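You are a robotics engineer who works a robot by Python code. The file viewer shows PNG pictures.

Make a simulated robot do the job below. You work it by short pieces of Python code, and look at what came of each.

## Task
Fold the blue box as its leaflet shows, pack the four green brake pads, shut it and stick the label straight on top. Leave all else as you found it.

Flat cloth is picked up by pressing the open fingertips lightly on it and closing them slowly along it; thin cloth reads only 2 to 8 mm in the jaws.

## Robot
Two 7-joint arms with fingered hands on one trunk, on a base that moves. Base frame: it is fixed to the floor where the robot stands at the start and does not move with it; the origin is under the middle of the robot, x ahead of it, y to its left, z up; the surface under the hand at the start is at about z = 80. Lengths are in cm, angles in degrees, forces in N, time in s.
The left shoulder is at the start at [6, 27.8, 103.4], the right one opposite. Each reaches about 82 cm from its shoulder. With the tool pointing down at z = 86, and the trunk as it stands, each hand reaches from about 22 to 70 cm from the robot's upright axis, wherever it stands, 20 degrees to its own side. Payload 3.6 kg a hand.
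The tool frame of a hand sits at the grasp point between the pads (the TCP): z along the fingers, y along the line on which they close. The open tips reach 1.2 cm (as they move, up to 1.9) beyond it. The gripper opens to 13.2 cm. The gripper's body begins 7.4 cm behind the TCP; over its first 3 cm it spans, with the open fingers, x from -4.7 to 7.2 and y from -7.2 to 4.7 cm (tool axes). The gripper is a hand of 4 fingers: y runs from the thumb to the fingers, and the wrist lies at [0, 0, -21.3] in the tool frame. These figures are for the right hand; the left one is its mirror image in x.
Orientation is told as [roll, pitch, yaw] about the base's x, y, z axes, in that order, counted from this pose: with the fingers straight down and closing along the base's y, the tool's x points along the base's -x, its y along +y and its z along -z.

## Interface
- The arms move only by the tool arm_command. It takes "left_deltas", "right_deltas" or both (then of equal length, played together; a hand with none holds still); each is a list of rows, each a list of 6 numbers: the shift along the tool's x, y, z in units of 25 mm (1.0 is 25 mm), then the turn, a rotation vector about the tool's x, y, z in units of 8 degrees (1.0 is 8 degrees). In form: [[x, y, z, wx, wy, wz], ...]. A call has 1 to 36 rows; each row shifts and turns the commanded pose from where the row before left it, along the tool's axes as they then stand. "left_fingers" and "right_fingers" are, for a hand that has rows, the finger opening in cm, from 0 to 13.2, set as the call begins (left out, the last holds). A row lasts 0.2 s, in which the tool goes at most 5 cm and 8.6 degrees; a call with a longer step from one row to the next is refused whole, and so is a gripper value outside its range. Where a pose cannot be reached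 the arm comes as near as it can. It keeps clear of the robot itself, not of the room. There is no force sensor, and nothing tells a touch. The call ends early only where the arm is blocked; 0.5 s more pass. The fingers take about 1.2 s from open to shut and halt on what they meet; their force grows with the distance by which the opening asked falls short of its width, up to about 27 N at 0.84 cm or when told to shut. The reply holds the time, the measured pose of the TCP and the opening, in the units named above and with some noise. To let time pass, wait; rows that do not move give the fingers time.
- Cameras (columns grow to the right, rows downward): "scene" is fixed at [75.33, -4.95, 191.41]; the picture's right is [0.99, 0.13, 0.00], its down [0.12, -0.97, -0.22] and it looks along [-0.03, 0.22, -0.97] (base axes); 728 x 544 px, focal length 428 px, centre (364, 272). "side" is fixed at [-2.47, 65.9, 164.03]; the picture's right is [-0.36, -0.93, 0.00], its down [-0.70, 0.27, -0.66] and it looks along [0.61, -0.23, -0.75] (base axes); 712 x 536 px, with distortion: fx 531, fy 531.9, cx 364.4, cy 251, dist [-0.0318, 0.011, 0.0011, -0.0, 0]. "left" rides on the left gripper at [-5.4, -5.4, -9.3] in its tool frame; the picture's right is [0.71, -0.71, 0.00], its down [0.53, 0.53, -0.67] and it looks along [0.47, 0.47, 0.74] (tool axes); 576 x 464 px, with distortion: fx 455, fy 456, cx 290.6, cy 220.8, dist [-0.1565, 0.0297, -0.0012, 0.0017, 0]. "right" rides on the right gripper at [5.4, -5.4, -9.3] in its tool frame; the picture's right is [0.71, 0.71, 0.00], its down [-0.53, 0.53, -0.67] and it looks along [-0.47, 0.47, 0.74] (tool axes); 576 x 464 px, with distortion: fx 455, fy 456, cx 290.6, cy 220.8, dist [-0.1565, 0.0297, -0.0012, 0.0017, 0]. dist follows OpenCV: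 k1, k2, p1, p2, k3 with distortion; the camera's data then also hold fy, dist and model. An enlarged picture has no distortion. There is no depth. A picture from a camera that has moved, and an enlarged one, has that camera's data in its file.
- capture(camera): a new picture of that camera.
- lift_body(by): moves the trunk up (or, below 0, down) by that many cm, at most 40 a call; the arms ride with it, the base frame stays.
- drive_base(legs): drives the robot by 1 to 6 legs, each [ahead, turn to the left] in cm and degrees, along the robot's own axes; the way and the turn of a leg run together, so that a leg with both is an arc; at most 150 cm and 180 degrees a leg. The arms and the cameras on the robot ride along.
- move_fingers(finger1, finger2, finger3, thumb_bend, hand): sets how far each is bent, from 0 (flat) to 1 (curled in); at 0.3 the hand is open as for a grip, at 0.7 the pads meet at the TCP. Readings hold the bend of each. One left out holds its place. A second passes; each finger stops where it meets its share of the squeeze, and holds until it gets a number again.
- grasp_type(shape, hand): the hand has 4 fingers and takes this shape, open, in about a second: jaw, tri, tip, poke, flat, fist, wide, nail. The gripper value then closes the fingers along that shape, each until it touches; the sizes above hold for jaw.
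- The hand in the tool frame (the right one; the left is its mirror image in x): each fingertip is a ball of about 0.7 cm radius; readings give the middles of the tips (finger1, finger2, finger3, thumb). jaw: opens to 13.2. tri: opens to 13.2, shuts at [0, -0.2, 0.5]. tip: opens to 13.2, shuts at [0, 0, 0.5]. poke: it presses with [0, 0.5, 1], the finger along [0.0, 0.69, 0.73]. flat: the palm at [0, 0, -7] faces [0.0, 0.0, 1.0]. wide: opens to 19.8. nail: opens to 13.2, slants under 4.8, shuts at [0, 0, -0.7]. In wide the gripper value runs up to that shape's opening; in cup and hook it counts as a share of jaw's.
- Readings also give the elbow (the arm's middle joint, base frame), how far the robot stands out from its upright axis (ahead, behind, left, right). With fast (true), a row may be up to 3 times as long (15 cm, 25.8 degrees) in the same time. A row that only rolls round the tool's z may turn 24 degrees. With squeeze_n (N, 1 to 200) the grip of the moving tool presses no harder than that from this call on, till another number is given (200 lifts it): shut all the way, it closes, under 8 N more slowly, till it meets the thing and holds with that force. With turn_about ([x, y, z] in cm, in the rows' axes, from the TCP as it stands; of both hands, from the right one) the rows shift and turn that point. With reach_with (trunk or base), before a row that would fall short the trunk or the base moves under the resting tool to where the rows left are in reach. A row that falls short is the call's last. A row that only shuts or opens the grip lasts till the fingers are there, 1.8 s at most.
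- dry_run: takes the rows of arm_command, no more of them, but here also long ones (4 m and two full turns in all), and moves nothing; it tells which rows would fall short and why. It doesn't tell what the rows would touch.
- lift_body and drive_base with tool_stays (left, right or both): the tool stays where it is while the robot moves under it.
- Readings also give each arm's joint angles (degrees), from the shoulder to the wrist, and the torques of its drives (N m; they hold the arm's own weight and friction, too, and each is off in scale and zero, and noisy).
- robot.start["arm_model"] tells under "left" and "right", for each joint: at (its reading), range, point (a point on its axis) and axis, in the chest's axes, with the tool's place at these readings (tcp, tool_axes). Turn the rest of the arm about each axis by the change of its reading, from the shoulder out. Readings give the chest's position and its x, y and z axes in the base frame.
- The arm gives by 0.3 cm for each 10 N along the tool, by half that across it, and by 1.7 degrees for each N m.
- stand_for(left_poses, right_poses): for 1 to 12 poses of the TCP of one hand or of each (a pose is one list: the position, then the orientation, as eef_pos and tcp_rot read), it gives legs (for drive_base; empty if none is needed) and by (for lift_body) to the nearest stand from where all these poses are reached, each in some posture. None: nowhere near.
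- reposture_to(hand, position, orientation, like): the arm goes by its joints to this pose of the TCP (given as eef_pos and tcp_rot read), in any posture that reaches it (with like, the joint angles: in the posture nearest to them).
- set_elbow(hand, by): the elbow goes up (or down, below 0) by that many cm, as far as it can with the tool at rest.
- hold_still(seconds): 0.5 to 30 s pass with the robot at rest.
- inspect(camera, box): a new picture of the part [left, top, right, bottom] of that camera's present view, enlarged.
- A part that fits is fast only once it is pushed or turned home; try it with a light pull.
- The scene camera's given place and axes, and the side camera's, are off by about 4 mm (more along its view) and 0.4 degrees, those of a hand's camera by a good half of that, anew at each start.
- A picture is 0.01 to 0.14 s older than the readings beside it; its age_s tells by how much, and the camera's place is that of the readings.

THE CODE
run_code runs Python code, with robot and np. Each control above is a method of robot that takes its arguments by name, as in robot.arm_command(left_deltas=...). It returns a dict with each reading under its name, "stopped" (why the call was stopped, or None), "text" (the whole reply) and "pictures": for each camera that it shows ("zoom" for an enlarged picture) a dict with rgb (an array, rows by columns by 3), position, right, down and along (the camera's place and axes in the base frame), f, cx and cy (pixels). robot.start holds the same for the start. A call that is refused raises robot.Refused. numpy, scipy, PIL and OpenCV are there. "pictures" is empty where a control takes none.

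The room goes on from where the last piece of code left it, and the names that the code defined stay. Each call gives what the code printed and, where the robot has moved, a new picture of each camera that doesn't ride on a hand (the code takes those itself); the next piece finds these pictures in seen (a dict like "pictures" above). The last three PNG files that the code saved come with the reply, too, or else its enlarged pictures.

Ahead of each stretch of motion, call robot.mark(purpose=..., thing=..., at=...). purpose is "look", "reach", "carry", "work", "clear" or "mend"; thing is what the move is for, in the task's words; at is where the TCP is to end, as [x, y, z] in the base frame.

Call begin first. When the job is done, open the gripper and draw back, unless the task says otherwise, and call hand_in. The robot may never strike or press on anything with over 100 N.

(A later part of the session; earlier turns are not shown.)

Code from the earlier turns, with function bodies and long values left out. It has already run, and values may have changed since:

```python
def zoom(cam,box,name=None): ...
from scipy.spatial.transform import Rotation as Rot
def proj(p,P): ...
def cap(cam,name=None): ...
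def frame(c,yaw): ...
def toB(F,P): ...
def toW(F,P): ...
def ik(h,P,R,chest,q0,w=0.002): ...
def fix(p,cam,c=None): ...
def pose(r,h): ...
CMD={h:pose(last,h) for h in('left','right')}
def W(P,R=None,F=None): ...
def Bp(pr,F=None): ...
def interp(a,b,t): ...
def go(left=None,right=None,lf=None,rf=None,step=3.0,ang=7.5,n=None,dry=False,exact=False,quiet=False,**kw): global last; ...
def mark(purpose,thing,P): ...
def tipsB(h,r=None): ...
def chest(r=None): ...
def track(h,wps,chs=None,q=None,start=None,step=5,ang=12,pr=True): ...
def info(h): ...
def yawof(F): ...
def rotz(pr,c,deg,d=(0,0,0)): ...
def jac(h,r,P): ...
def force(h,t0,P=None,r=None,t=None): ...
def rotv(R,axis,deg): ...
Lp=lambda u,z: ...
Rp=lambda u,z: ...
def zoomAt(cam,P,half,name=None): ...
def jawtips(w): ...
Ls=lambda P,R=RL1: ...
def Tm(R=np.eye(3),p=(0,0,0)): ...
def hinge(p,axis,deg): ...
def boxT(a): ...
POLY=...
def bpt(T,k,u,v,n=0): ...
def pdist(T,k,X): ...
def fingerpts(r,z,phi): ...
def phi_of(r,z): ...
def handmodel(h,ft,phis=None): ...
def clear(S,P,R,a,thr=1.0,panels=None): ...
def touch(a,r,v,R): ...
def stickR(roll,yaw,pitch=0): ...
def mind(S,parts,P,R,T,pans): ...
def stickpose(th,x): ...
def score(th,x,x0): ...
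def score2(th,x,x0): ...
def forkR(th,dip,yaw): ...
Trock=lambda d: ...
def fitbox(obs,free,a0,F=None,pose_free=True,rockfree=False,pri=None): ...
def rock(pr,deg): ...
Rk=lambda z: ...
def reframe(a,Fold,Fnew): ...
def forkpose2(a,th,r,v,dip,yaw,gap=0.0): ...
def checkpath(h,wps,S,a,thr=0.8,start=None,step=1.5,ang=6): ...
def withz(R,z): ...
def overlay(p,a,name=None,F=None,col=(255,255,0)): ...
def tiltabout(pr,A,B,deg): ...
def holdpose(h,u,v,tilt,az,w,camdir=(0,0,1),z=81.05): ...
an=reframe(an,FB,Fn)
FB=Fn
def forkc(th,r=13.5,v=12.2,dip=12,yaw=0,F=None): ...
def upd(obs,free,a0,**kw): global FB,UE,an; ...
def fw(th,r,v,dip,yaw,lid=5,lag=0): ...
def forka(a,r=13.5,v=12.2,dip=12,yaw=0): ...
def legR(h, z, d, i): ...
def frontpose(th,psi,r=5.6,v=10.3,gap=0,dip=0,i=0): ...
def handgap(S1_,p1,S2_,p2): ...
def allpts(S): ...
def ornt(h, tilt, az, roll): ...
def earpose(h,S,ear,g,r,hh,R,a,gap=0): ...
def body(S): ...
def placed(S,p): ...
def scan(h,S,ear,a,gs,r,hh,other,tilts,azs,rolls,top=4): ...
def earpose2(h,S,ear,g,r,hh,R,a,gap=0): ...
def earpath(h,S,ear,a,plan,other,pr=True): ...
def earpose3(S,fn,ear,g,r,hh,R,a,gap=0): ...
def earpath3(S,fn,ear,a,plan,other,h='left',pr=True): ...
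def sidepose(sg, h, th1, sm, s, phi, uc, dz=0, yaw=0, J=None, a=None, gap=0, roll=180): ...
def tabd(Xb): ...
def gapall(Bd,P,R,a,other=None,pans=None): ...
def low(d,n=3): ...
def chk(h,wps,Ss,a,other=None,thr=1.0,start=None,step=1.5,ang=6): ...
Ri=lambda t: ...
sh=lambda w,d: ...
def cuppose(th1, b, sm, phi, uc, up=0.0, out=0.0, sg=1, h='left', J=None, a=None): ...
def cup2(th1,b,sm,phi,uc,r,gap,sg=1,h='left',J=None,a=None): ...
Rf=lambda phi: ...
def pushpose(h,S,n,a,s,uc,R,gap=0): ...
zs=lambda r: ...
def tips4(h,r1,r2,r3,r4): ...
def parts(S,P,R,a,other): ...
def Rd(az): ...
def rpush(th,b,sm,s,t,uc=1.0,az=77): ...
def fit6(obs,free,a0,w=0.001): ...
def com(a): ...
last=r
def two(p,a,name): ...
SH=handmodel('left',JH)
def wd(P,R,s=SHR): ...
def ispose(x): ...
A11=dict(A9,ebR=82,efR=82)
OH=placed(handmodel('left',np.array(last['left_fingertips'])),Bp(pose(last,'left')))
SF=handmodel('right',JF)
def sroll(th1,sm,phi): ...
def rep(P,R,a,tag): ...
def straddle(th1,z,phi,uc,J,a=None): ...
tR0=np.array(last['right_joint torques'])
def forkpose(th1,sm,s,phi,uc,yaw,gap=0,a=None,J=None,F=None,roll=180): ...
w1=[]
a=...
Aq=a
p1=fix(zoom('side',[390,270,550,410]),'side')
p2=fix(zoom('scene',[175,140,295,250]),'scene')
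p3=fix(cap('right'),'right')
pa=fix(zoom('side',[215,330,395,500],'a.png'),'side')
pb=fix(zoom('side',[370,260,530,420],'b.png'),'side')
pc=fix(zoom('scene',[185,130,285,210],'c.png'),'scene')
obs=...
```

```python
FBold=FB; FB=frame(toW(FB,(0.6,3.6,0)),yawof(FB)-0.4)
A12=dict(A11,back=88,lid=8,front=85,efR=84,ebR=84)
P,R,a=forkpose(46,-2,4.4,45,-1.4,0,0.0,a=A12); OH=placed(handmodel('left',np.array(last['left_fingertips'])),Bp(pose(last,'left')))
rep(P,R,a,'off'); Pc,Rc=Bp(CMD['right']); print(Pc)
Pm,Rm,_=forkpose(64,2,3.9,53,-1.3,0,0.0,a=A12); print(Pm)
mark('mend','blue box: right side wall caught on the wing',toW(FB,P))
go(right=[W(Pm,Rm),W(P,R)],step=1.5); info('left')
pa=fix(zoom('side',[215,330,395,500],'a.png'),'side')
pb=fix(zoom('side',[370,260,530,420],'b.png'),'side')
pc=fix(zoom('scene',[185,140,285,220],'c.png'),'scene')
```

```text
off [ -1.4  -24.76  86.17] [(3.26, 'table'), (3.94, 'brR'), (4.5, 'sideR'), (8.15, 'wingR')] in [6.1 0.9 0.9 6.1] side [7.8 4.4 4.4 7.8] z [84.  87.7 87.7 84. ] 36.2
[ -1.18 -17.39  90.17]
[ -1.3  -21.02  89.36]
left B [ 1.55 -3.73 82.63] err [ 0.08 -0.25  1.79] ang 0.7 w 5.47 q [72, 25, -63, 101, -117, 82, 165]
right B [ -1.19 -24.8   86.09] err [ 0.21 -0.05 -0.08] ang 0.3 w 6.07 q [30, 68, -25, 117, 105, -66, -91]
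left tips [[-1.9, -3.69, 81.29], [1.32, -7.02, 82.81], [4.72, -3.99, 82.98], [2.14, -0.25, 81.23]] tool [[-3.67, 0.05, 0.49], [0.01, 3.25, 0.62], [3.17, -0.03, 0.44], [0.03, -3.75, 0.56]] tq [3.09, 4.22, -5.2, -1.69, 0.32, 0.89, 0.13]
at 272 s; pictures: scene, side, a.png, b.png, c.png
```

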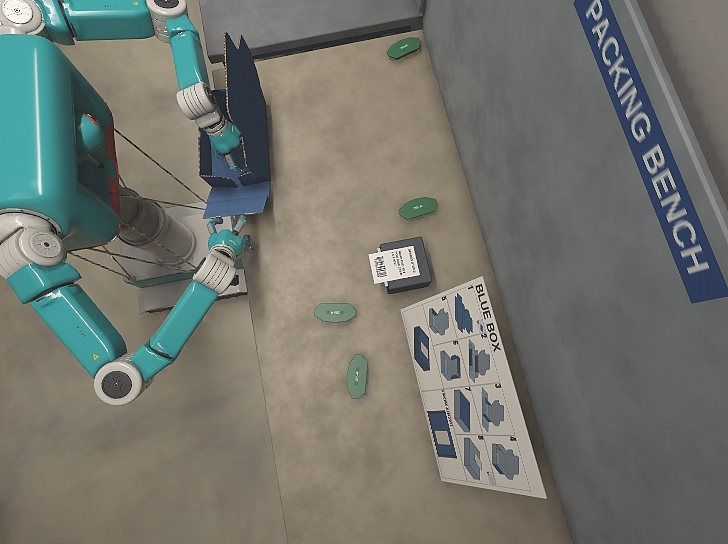

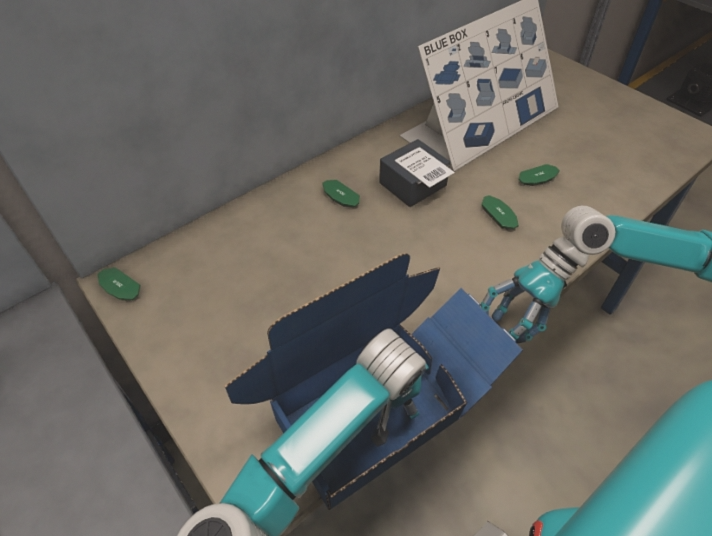

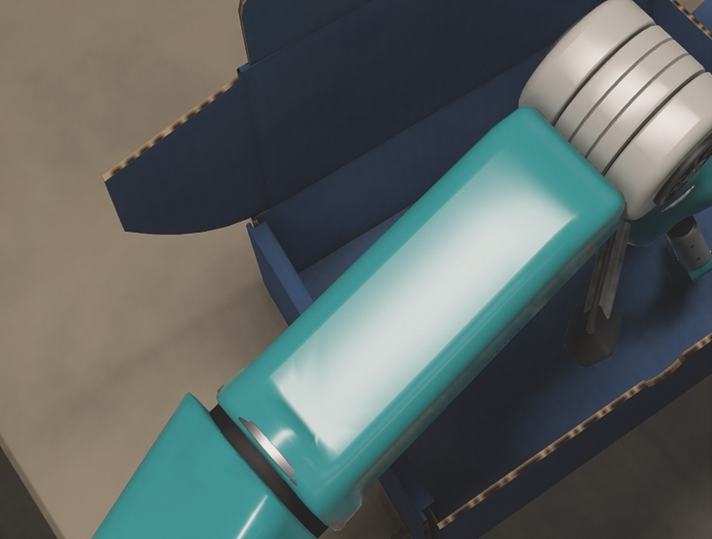

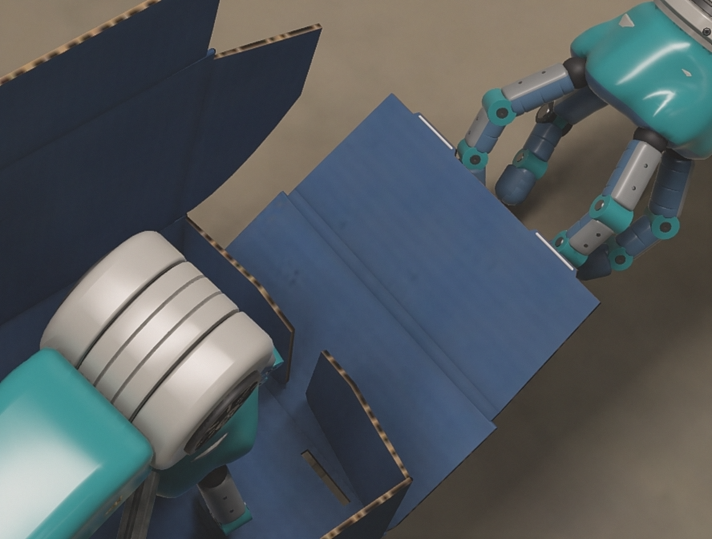

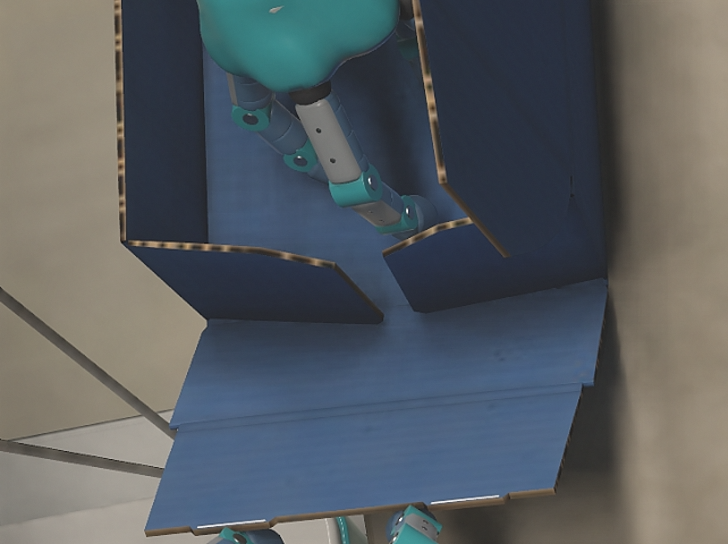

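```python
obs=[(pa,'wingL',28.35,17.9,(105,181)),(pa,'wingL',22.65,17.9,(125,231)),(pa,'front',-15.45,12.2,(440,527)),(pa,'sideL',8.15,19.95,(248,226)),
(pb,'inR',7.48,-27.8,(391,94)),(pb,'inR',-7.48,-27.8,(599,303)),(pb,'sideR',-8.15,-19.95,(496,428)),(pb,'sideR',8.15,-19.95,(282,191)),(pb,'front',-15.45,-12.2,(409,481)),(pb,'back',15.62,-12.2,(187,216)),(pb,'base',-4.28,-11.87,(325,477)),(pb,'efR',-13.8,-19.8,(325,352)),(pb,'ebR',13.8,-19.8,(292,331)),(pb,'wingR',28.35,-17.9,(321,27)),
(pc,'inR',-7.48,-27.8,(146,532)),(pc,'inR',7.48,-27.8,(555,489)),(pc,'front',-15.45,-12.2,(125,242)),(pc,'sideR',8.15,-12.42,(606,279)),(pc,'sideR',-8.15,-12.42,(207,320)),(pc,'wingR',28.35,-17.9,(443,182)),(pc,'wingR',22.65,-17.9,(508,255)),(pc,'efR',-13.8,-19.8,(333,264)),(pc,'ebR',13.8,-19.8,(385,253))]
a6=fit6(obs,['back','lid','front','efR','ebR','sideR','inR','wingR'],dict(A12,sideR=42,inR=-5))
upd(obs,['back','lid','front','efR','ebR','sideR','inR','wingR'],dict(A12,sideR=42,inR=-5))
A12={k:float(v) for k,v in an.items() if k!='T'}; print(tipsB('left'),tipsB('right'),Bp(CMD['left'])[0],Bp(CMD['right'])[0])
```

```text
xyz [0.16 2.87 0.09] rpy [ 0.08 -0.36 -0.52] {'back': 87.7, 'lid': 8.6, 'front': 84.7, 'efR': 78.9, 'ebR': 82.1, 'sideR': 33.9, 'inR': 4.5, 'wingR': 0.4} res [0.06 0.04 0.06 0.08 0.05 0.05 0.11 0.13 0.12 0.05 0.02 0.03 0.02 0.04 0.04 0.06 0.02 0.05 0.09 0.03 0.09 0.08 0.08]
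pose [ 0.15  2.85 -0.59] rock 0.0 {'back': np.float64(87.6), 'lid': np.float64(8.9), 'front': np.float64(84.5), 'efR': np.float64(79.0), 'ebR': np.float64(82.2), 'sideR': np.float64(34.4), 'inR': np.float64(3.7), 'wingR': np.float64(0.9)} res [0.04 0.04 0.08 0.08 0.09 0.07 0.13 0.17 0.11 0.02 0.03 0.02 0.01 0.09 0.05 0.03 0.01 0.12 0.1  0.08 0.05 0.08 0.04]
in table frame [-17.31   2.96   0.  ] yaw -6.2 edge [array([ -1.15, -29.25,   0.  ]), array([-3.94, -3.4 ,  0.  ]), array([-6.74, 22.45,  0.  ])] robot [-43.03  -8.71   0.  ]
[[-1.98 -6.56 81.29]
 [ 1.27 -9.86 82.81]
 [ 4.64 -6.8  82.98]
 [ 2.02 -3.08 81.23]] [[ -3.66 -29.23  83.88]
 [ -3.69 -25.4   87.64]
 [  1.53 -25.39  87.55]
 [  1.55 -29.19  83.93]] [ 1.39 -6.31 80.84] [ -1.26 -27.62  86.17]
at 272 s; pictures: none, as the robot has not moved
```

```python
RH2=ornt('left',0,-90,180); PH2=np.array([2.9,3.2,81.55]); piv=np.array([2.9-2.25,3.2,81.05])
def lean(th,dz=0):
    Q=Rot.from_euler('y',-th,degrees=True).as_matrix(); return W(piv+Q@(PH2-piv)+(0,0,dz),Q@RH2)
Pc,Rc=Bp(CMD['left'])
LW=[W(Pc+(-0.2,0.3,2.6),Rc),W((1.2,-1.0,84.4),interp((Pc,Rc),Bp(lean(14)),0.6)[1]),lean(14,1.3),lean(14,-0.2)]
LP=[lean(14,-1.2),lean(7,-1.5),lean(0,-1.9)]
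for w in LW+LP: P,R=Bp(w); print(P,low(gapall(allpts(SH),P,R,A12,None,[k for k in POLY if k!='base']),5))
track('left',LW+LP); go(left=LW+LP,dry=True);
```

```text
[ 1.19 -6.01 83.44] [(1.48, 'table'), (1.54, 'front'), (1.9, 'lid'), (2.05, 'back'), (2.56, 'ebR')]
[ 1.2 -1.  84.4] [(2.35, 'lid'), (2.44, 'table'), (2.84, 'back'), (3.67, 'front'), (3.78, 'tuck')]
[ 2.71  3.2  83.38] [(1.63, 'table'), (1.98, 'lid'), (2.05, 'back'), (2.99, 'tuck'), (3.77, 'brL')]
[ 2.71  3.2  81.88] [(0.13, 'table'), (1.98, 'back'), (2.26, 'lid'), (2.27, 'brL'), (2.27, 'inL')]
[ 2.71  3.2  80.88] [(-0.87, 'table'), (1.27, 'brL'), (1.27, 'inL'), (1.34, 'sideL'), (1.94, 'back')]
[ 2.82  3.2  80.32] [(-1.17, 'table'), (0.63, 'lid'), (0.73, 'tuck'), (0.94, 'brL'), (0.94, 'inL')]
[ 2.9   3.2  79.65] [(-1.96, 'lid'), (-1.57, 'table'), (-1.52, 'tuck'), (0.35, 'brL'), (0.35, 'inL')]
left [ 1.19 -6.01 83.44] q [  72.   27.  -62.  102. -116.   82.  166.] err 0.0 elbow [-11.  27. 100.] wrist [ -4.  -1. 103.]
left [ 1.2 -1.  84.4] q [  77.   32.  -66.  104. -111.   87.  141.] err 0.0 elbow [-11.  29. 103.] wrist [ -3.   1. 105.]
left [ 2.71  3.2  83.38] q [  79.   36.  -71.  104. -112.   87.  123.] err 0.0 elbow [-12.  31. 104.] wrist [ -2.   3. 104.]
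left [ 2.71  3.2  81.88] q [  78.   36.  -72.  104. -113.   86.  123.] err 0.0 elbow [-12.  31. 104.] wrist [ -2.   3. 103.]
left [ 2.71  3.2  80.88] q [  77.   35.  -72.  103. -114.   85.  123.] err 0.0 elbow [-12.  31. 103.] wrist [ -2.   3. 102.]
left [ 2.82  3.2  80.32] q [  77.   33.  -71.   96. -107.   86.  117.] err 0.0 elbow [-11.  30. 103.] wrist [  0.   3. 101.]
left [ 2.9   3.2  79.65] q [  77.   31.  -70.   89. -102.   89.  112.] err 0.0 elbow [-11.  28. 102.] wrist [  3.   3. 101.]
10 rows; every row is in reach
left fingertips at the last pose, as now bent (base frame): [[30.4, 58.1, 79.3], [31.8, 53.4, 79.3], [36.3, 54.5, 79.4], [35.5, 59.3, 79.3]]
at 272 s; pictures: scene, side
```

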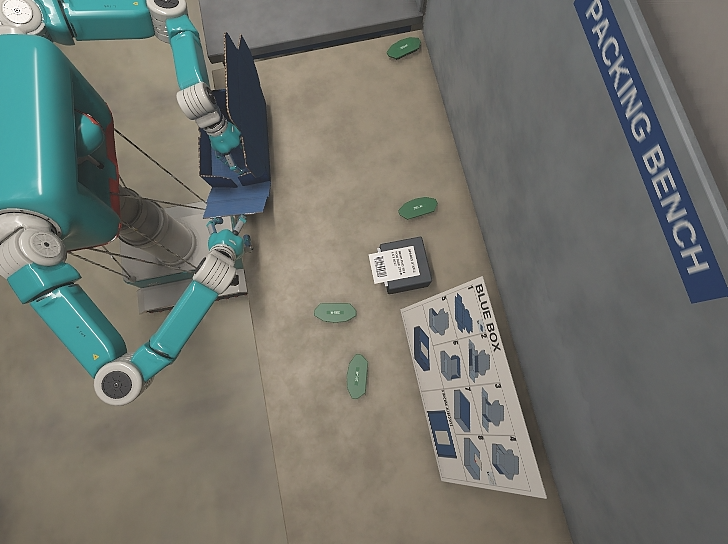

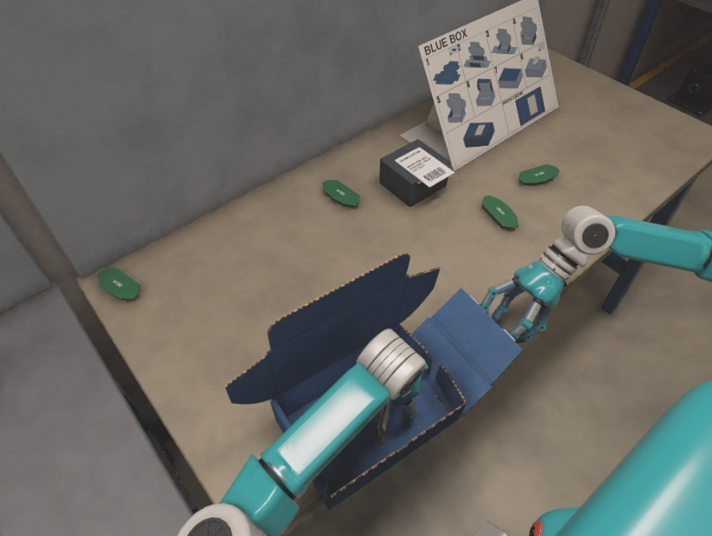

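```python
mark('mend','blue box: hold the base and keep the lid back',LP[-1][0])
go(left=LW+LP,step=1.8,ang=6); info('left')
pa=fix(zoom('side',[200,240,480,450],'a.png'),'side')
pb=fix(zoom('side',[370,260,530,420],'b.png'),'side')
pc=fix(zoom('scene',[165,90,305,220],'c.png'),'scene')
two(pa,A12,'a.png'); two(pb,A12,'b.png'); two(pc,A12,'c.png')
```

```text
left B [ 3.14  2.99 81.5 ] err [ 0.24 -0.21  1.85] ang 0.9 w 5.11 q [78, 32, -69, 90, -100, 90, 112]
right B [ -1.07 -27.65  86.05] err [ 0.2  -0.03 -0.12] ang 0.3 w 6.03 q [30, 68, -25, 117, 105, -66, -91]
left tips [[1.09, 5.06, 81.07], [1.03, 0.9, 81.1], [5.39, 0.75, 81.1], [5.34, 5.25, 81.03]] tool [[-2.92, 0.01, 0.39], [0.0, 2.97, 0.38], [3.17, -0.03, 0.44], [-0.07, -3.15, 0.49]] tq [2.56, 2.1, -5.38, 0.31, 0.31, -0.07, 0.05]
at 275 s; pictures: scene, side, a.png, b.png, c.png
```

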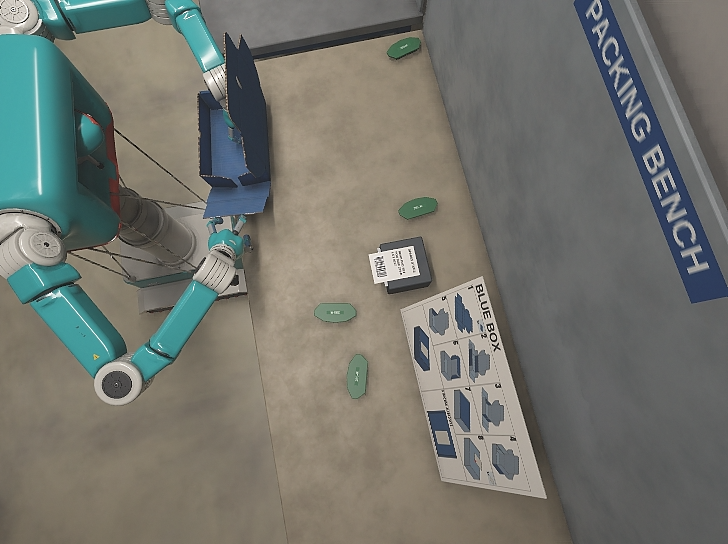

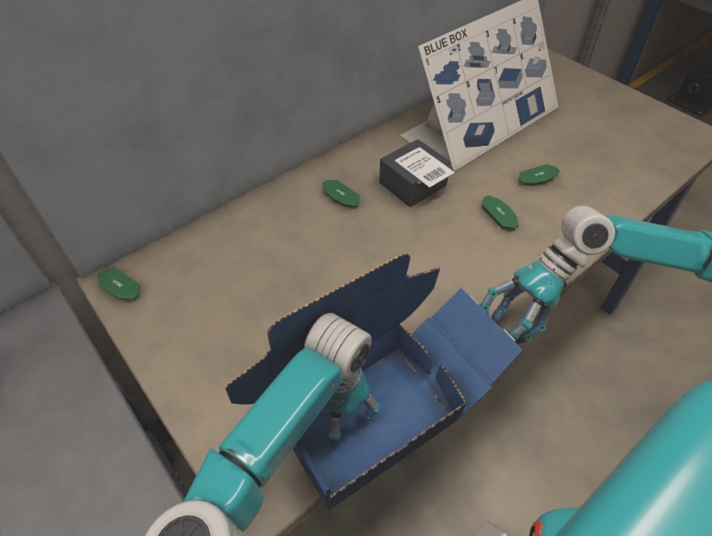

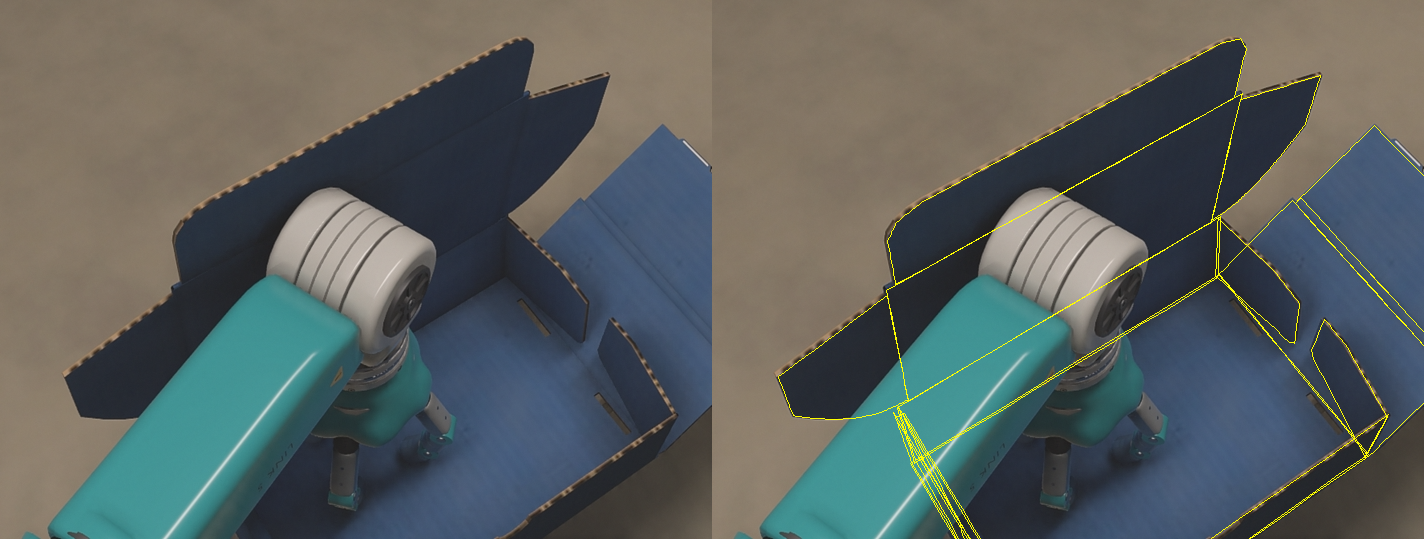

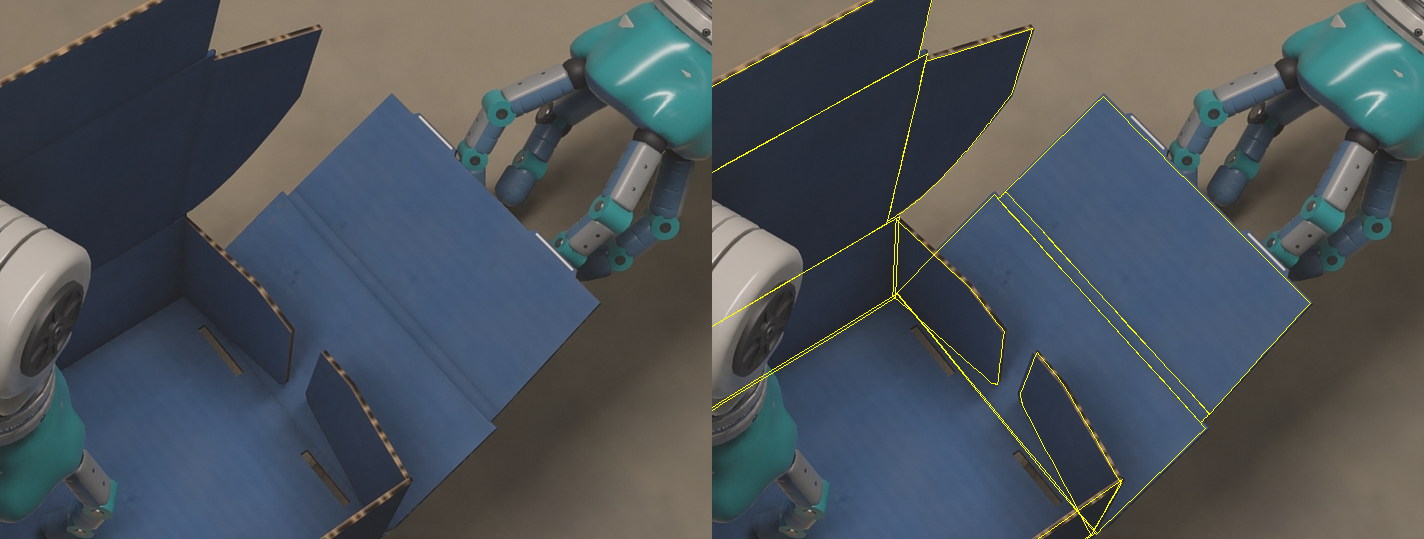

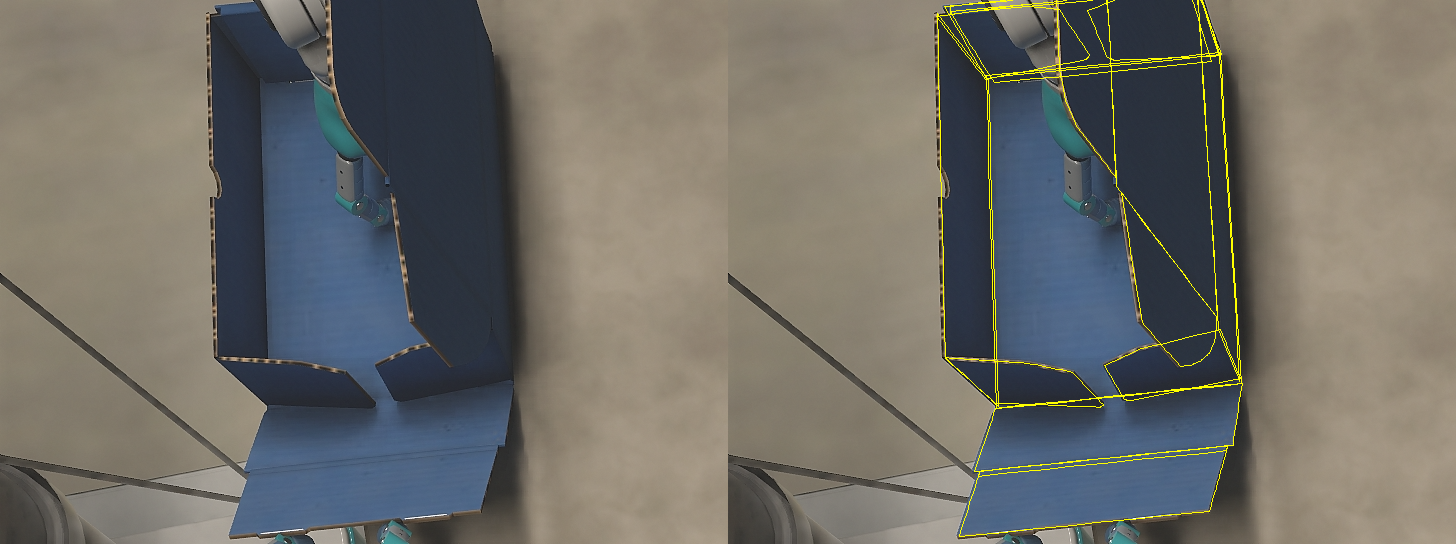

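```python
Pm,Rm=pose(last,'left'); q,e,pts=ik('left',Pm,Rm,chest(),np.array(last['left_joint angles'])); print([toB(FB,p).round(1).tolist() for p in pts]); print(proj(pa,np.array(pts)), proj(pa,Pm-21.3*Rm[:,2]), toB(FB,Pm-21.3*Rm[:,2]))
print(robot.start['arm_model']['left'])
T=boxT(A12); print(bpt(T,'lid',31.4,0,0.12),bpt(T,'tuck',38.3,0,0.12),bpt(T,'wingR',22.65,-17.9,0.12),bpt(T,'wingR',19,-15.9,0.12))
pd=fix(zoom('scene',[190,20,290,120],'d.png'),'scene'); print(proj(pd,np.array(pts)))
pe=fix(zoom('side',[290,290,400,400],'e.png'),'side'); print(proj(pe,np.array(pts)))
```

```text
[[-41.9, 12.9, 107.2], [-40.4, 19.4, 108.6], [-31.9, 22.9, 107.0], [-11.0, 28.5, 103.2], [-4.7, 21.1, 102.7], [2.8, 3.1, 102.8], [2.9, 3.0, 97.3]]
[[ 884.88 1460.19]
 [ 689.66 1598.85]
 [ 405.33 1334.79]
 [  -7.45  826.67]
 [  97.97  589.19]
 [ 350.88  266.8 ]
 [ 354.26  317.85]] [350.87 266.67] [  2.85   3.07 102.8 ]
{'at': [73.44, 89.49, -26.18, 121.24, -59.62, 115.24, -30.18], 'range': [[-66.0, 170.0], [-23.0, 147.0], [-147.0, 147.0], [12.0, 144.0], [-164.0, 164.0], [-115.0, 115.0], [-172.0, 172.0]], 'point': [[1.89, 21.45, 0.14], [3.82, 27.83, 1.52], [6.54, 36.59, 3.38], [14.82, 56.01, 9.68], [20.34, 50.61, 15.5], [28.4, 35.3, 24.67], [28.93, 35.3, 19.19]], 'axis': [[0.0003, -0.9553, -0.2956], [0.2842, -0.2833, 0.916], [-0.2913, -0.9357, -0.1991], [0.6943, -0.0636, -0.7168], [-0.4116, 0.782, -0.4681], [0.8604, 0.5028, 0.0834], [-0.0964, -0.0001, 0.9954]], 'slides': [False, False, False, False, False, False, False], 'tcp': [30.45, 35.3, 3.48], 'tool_axes': [[-0.9954, -0.0001, -0.0964], [-0.0001, 1.0, 0.0001], [0.0964, 0.0001, -0.9954]]}
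[  6.5    0.   103.31] [  5.72   0.   110.16] [  7.4 -17.9  94.6] [  7.84 -15.9   90.98]
[[-845.84  164.34]
 [-826.17    3.01]
 [-589.97  -55.65]
 [ -57.58 -134.85]
 [  87.98   -1.47]
 [ 271.77  334.32]
 [ 313.31  414.28]]
[[1354.71 2576.17]
 [ 976.84 2844.57]
 [ 426.49 2333.45]
 [-372.52 1349.92]
 [-168.45  890.24]
 [ 321.08  266.2 ]
 [ 327.63  365.03]]
at 275 s; pictures: d.png, e.png
```

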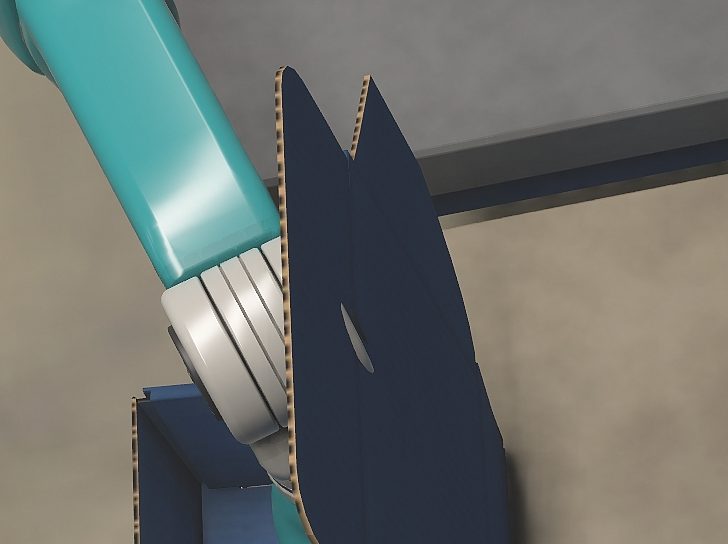

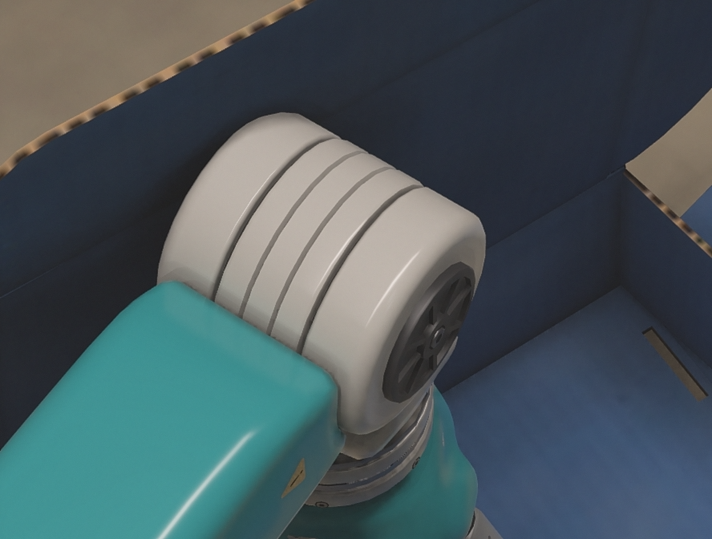

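```python
piv2=np.array([2.9+2.25,3.2,81.05])
def lean2(th,dz=0):
    Q=Rot.from_euler('y',th,degrees=True).as_matrix(); return W(piv2+Q@(PH2-piv2)+(0,0,dz),Q@RH2)
mark('mend','blue box: keep the lid back',lean2(6,-1.8)[0])
go(left=[lean2(6,-1.8)],step=1.0,ang=3); info('left')
pa=fix(zoom('side',[200,240,480,450],'a.png'),'side')
pb=fix(zoom('side',[370,260,530,420],'b.png'),'side')
pc=fix(zoom('scene',[165,90,305,220],'c.png'),'scene')
two(pa,A12,'a.png'); two(pb,A12,'b.png'); two(pc,A12,'c.png')
```

```text
left B [ 3.24  2.88 81.68] err [ 0.27 -0.32  1.7 ] ang 2.1 w 5.1 q [79, 30, -68, 85, -96, 92, 109]
right B [ -1.08 -27.65  86.09] err [ 0.19 -0.03 -0.08] ang 0.3 w 6.03 q [30, 68, -25, 117, 105, -66, -91]
left tips [[0.7, 5.43, 81.16], [0.87, 0.55, 81.28], [5.45, 0.65, 81.08], [5.36, 5.09, 81.02]] tool [[-3.57, -0.02, 0.7], [0.02, 3.3, 0.56], [3.17, -0.03, 0.44], [-0.05, -3.09, 0.51]] tq [3.49, 2.11, -4.13, -0.55, 0.41, 0.31, 0.03]
at 276 s; pictures: scene, side, a.png, b.png, c.png
```

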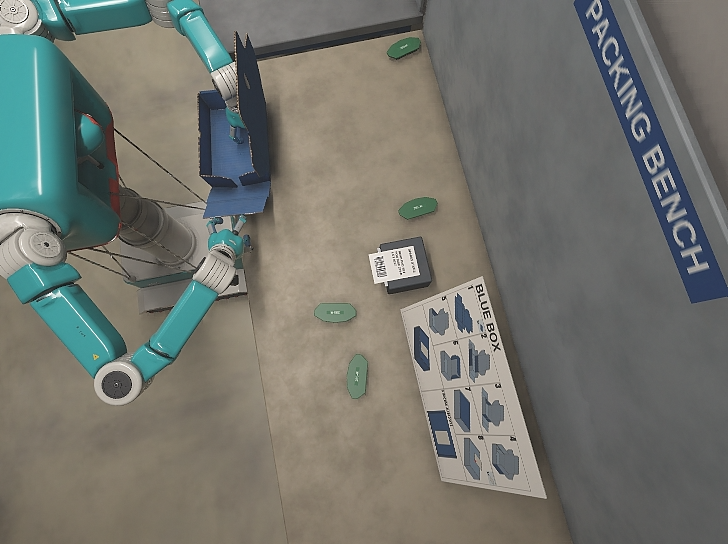

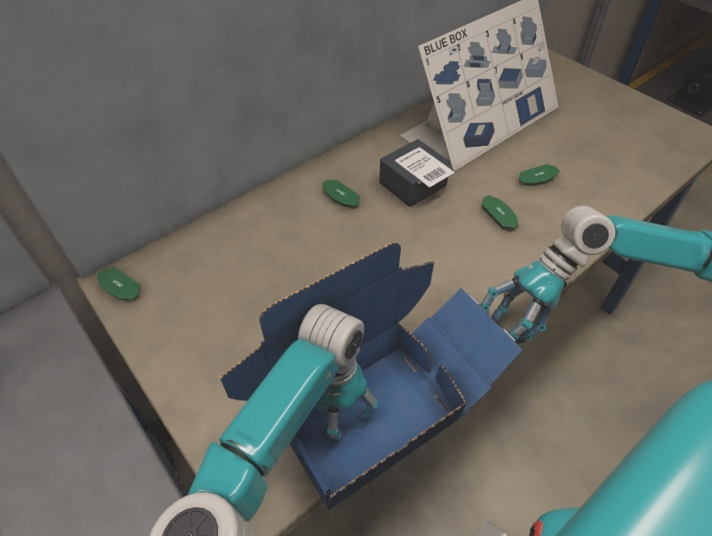

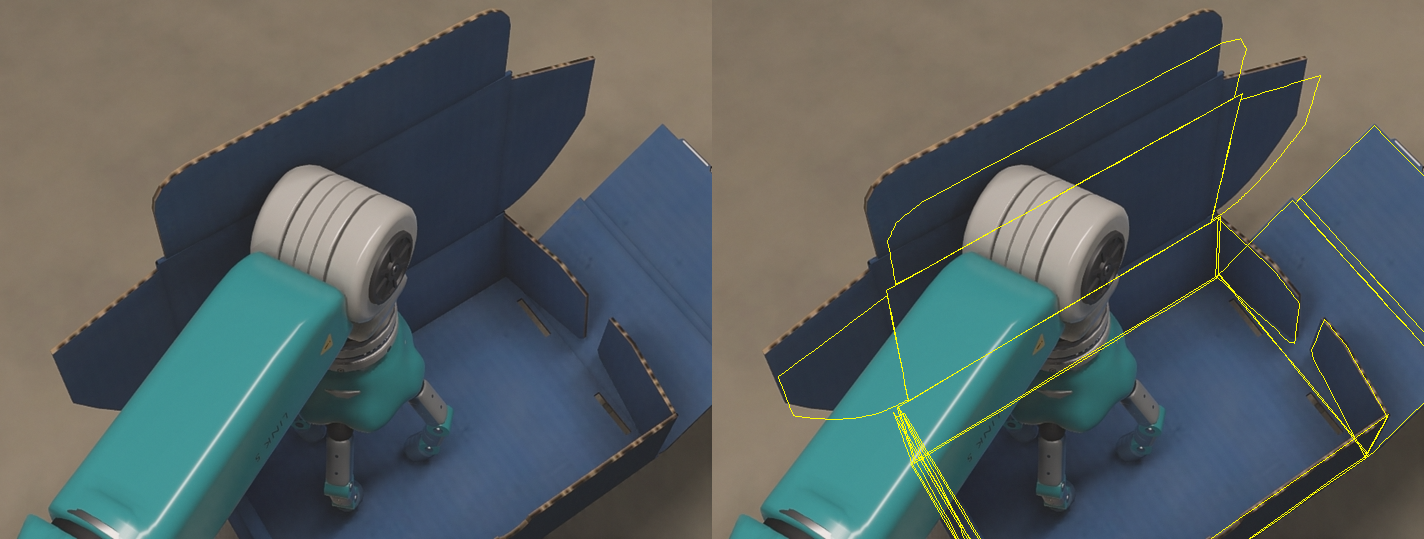

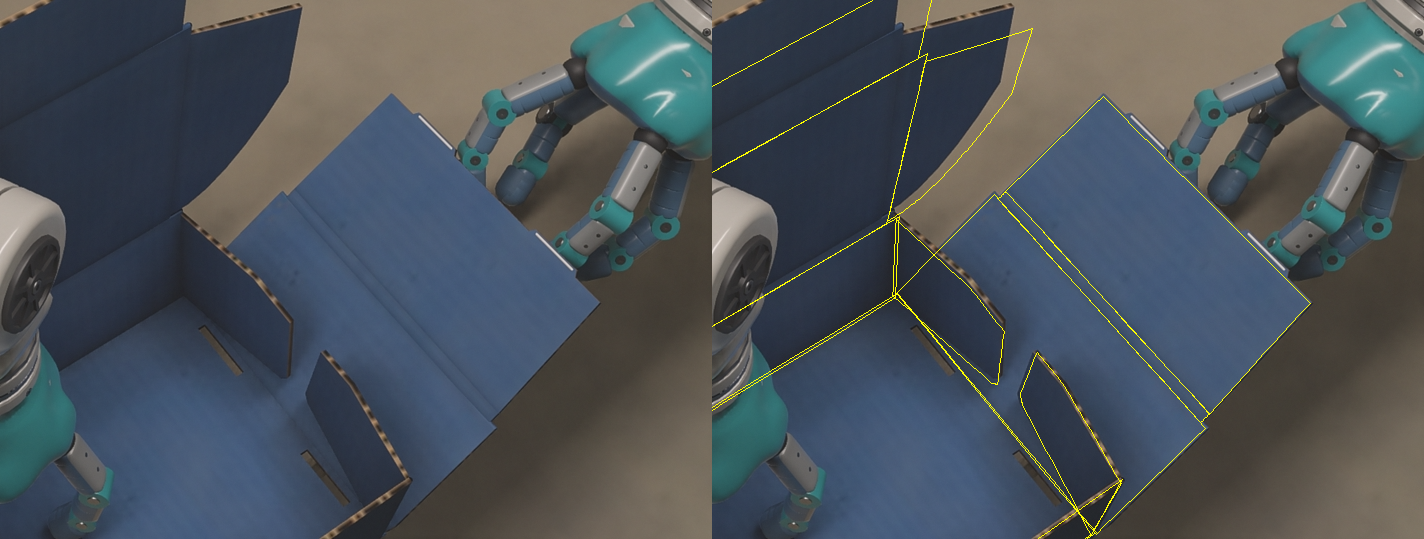

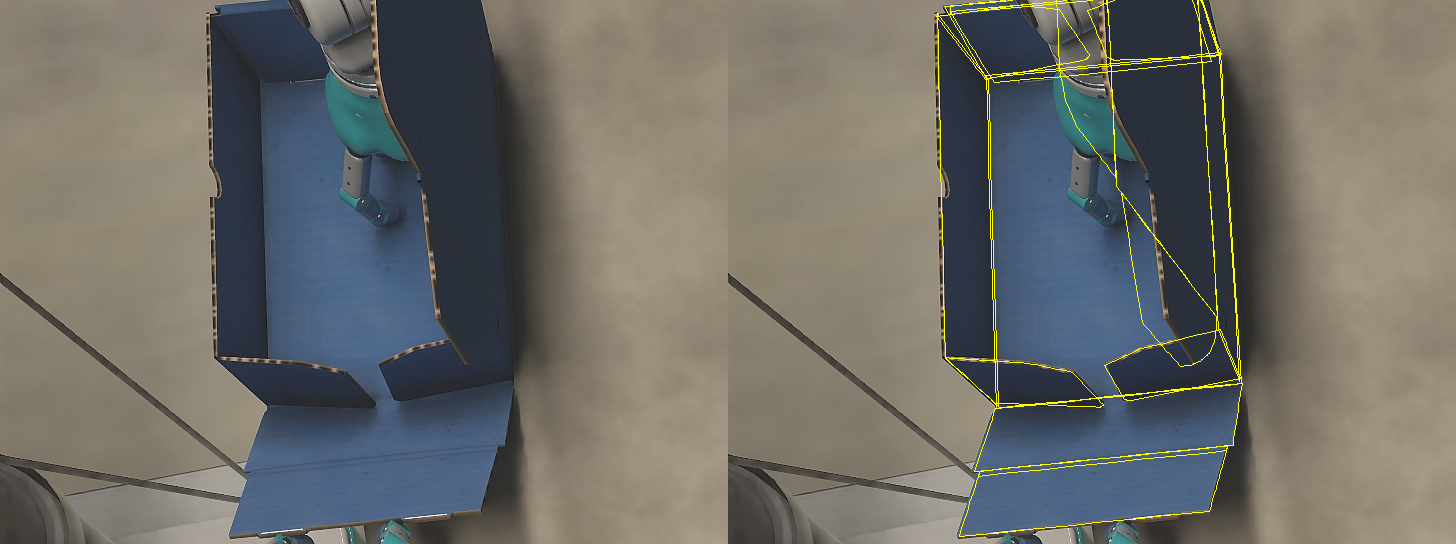

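```python
obs=[(pa,'wingL',28.35,17.9,(53,354)),(pa,'wingL',22.65,17.9,(74,403)),(pb,'inR',7.48,-27.8,(391,94)),(pb,'inR',-7.48,-27.8,(599,303)),(pb,'sideR',-8.15,-19.95,(496,428)),(pb,'sideR',8.15,-19.95,(282,191)),(pb,'front',-15.45,-12.2,(409,481)),(pb,'back',15.62,-12.2,(183,212)),(pb,'base',-4.28,-11.87,(325,477)),(pb,'wingR',28.35,-17.9,(301,5)),(pb,'wingR',22.65,-17.9,(289,82)),(pb,'ebR',13.8,-19.8,(291,322)),
(pc,'front',-15.45,-12.2,(217,357)),(pc,'sideR',8.15,-12.42,(512,380)),(pc,'sideR',-8.15,-12.42,(267,405)),(pc,'wingR',28.35,-17.9,(438,317)),(pc,'front',-15.45,12.2,(208,15))]
upd(obs,['back','lid','front','ebR','sideR','inR','wingR'],A12)
A13={k:float(v) for k,v in an.items() if k!='T'}; OH=placed(handmodel('left',np.array(last['left_fingertips'])),Bp(pose(last,'left')))
sroll=lambda th1,sm,phi: 4.25-0.72*np.radians(th1+sm-phi+7)
def panelgap(a,k1,others):
    T=boxT(a); pl=np.array(POLY[k1]); X=np.array([bpt(T,k1,*(A+(B-A)*t)) for A,B in zip(pl,np.roll(pl,-1,0)) for t in np.linspace(0,1,12)])
    return {k:round(float(pdist(T,k,X).min()-0.12),2) for k in others}
w2=[]
for th1,sm,phi,uc in [(37,4,45,-1.0),(50,10,46,-0.6),(62,17,48,-0.2),(73,25,51,0.2),(82,36,55,0.3),(84,52,60,0.3)]:
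    s=sroll(th1,sm,phi); P,R,a=forkpose(th1,sm,s,phi,uc,0,0,a=A13); rep(P,R,a,(th1,sm,round(s,1))); w2.append(W(P,R)); print('   ',panelgap(a,'inR',['wingR','lid','back','front']))
mark('work','blue box: right side wall',w2[-1][0])
go(right=w2,step=1.5,ang=6); info('right'); info('left')
Aq=a
p1=fix(zoom('side',[360,280,520,420]),'side'); two(p1,Aq,'o1.png')
p2=fix(zoom('scene',[180,120,290,220]),'scene'); two(p2,Aq,'o2.png')
p3=fix(cap('right'),'right'); two(p3,Aq,'o3.png')
```

```text
pose [-0.02  0.01  0.07] rock 0.0 {'back': np.float64(85.4), 'lid': np.float64(5.6), 'front': np.float64(84.3), 'ebR': np.float64(80.9), 'sideR': np.float64(34.3), 'inR': np.float64(3.3), 'wingR': np.float64(1.9)} res [0.01 0.05 0.11 0.06 0.13 0.19 0.1  0.01 0.04 0.16 0.07 0.04 0.07 0.18 0.18 0.09 0.1 ]
in table frame [-17.34   2.97   0.  ] yaw -6.1 edge [array([ -1.16, -29.26,   0.  ]), array([-3.92, -3.41,  0.  ]), array([-6.68, 22.45,  0.  ])] robot [-43.02  -8.66   0.  ]
(37, 4, np.float64(4.2)) [ -1.   -25.69  84.68] [(1.77, 'table'), (3.89, 'brR'), (4.43, 'sideR'), (9.28, 'ebR')] in [6.4 1.2 1.2 6.4] side [8.  4.3 4.3 8. ] z [82.5 86.2 86.2 82.5] 37.1
    {'wingR': 5.95, 'lid': 7.71, 'back': 6.49, 'front': 6.5}
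(50, 10, np.float64(4.0)) [ -0.6  -22.77  87.84] [(3.29, 'brR'), (3.88, 'sideR'), (4.95, 'table'), (6.11, 'wingR')] in [5.2 0.1 0.1 5.2] side [6.1 3.7 3.7 6.1] z [85.7 89.3 89.3 85.7] 36.0
    {'wingR': 3.61, 'lid': 6.11, 'back': 5.21, 'front': 5.23}
(62, 17, np.float64(3.8)) [ -0.2  -20.03  89.51] [(3.03, 'brR'), (3.63, 'sideR'), (4.04, 'wingR'), (4.93, 'efR')] in [ 4.4 -0.1 -0.1  4.4] side [4.7 3.5 3.5 4.7] z [87.4 90.9 90.9 87.4] 35.6
    {'wingR': 0.63, 'lid': 4.57, 'back': 3.8, 'front': 3.83}
(73, 25, np.float64(3.6)) [  0.2  -17.4   90.34] [(2.83, 'brR'), (3.33, 'wingR'), (3.43, 'sideR'), (3.87, 'efR')] in [ 3.5 -0.1 -0.1  3.5] side [3.6 3.3 3.3 3.6] z [88.3 91.6 91.6 88.3] 35.6
    {'wingR': 0.59, 'lid': 2.23, 'back': 2.4, 'front': 2.47}
(82, 36, np.float64(3.4)) [  0.3  -14.99  90.49] [(2.64, 'brR'), (2.67, 'sideR'), (3.15, 'wingR'), (3.25, 'efR')] in [ 2.5 -0.1 -0.1  2.5] side [2.5 3.1 3.1 2.5] z [88.6 91.6 91.6 88.6] 35.7
    {'wingR': 0.6, 'lid': 0.76, 'back': 1.32, 'front': 1.47}
(84, 52, np.float64(3.2)) [  0.3  -13.82  90.19] [(1.9, 'brR'), (1.9, 'sideR'), (2.46, 'ebR'), (2.47, 'efR')] in [ 1.9 -0.1 -0.1  1.9] side [1.8 2.9 2.9 1.8] z [88.5 91.1 91.1 88.5] 35.9
    {'wingR': 0.59, 'lid': 0.72, 'back': 1.08, 'front': 1.25}
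left B [ 3.26  2.86 81.72] err [ 0.27 -0.33  1.74] ang 2.2 w 4.97 q [79, 30, -68, 85, -96, 92, 109]
right B [  0.35 -14.02  90.36] err [ 0.05 -0.19  0.17] ang 0.6 w 5.94 q [62, 48, -44, 114, 87, -80, -58]
right tips [[-2.27, -16.06, 88.6], [-2.16, -11.55, 91.15], [2.85, -11.66, 91.21], [2.94, -16.09, 88.7]] tool [[3.73, 0.0, 0.49], [-0.02, 3.57, 0.52], [-3.51, -0.03, 0.46], [0.04, -3.68, 0.43]] tq [11.71, 2.75, 3.82, 3.05, 0.29, 0.77, -0.02]
left tips [[0.96, 5.16, 81.37], [0.95, 0.64, 81.33], [5.37, 0.6, 81.12], [5.38, 5.06, 81.06]] tool [[-3.24, 0.0, 0.5], [-0.03, 3.18, 0.55], [3.11, 0.06, 0.46], [-0.05, -3.09, 0.51]] tq [2.87, 2.17, -4.16, -0.43, 0.36, -0.12, -0.09]
at 279 s; pictures: scene, side, o1.png, o2.png, o3.png
```

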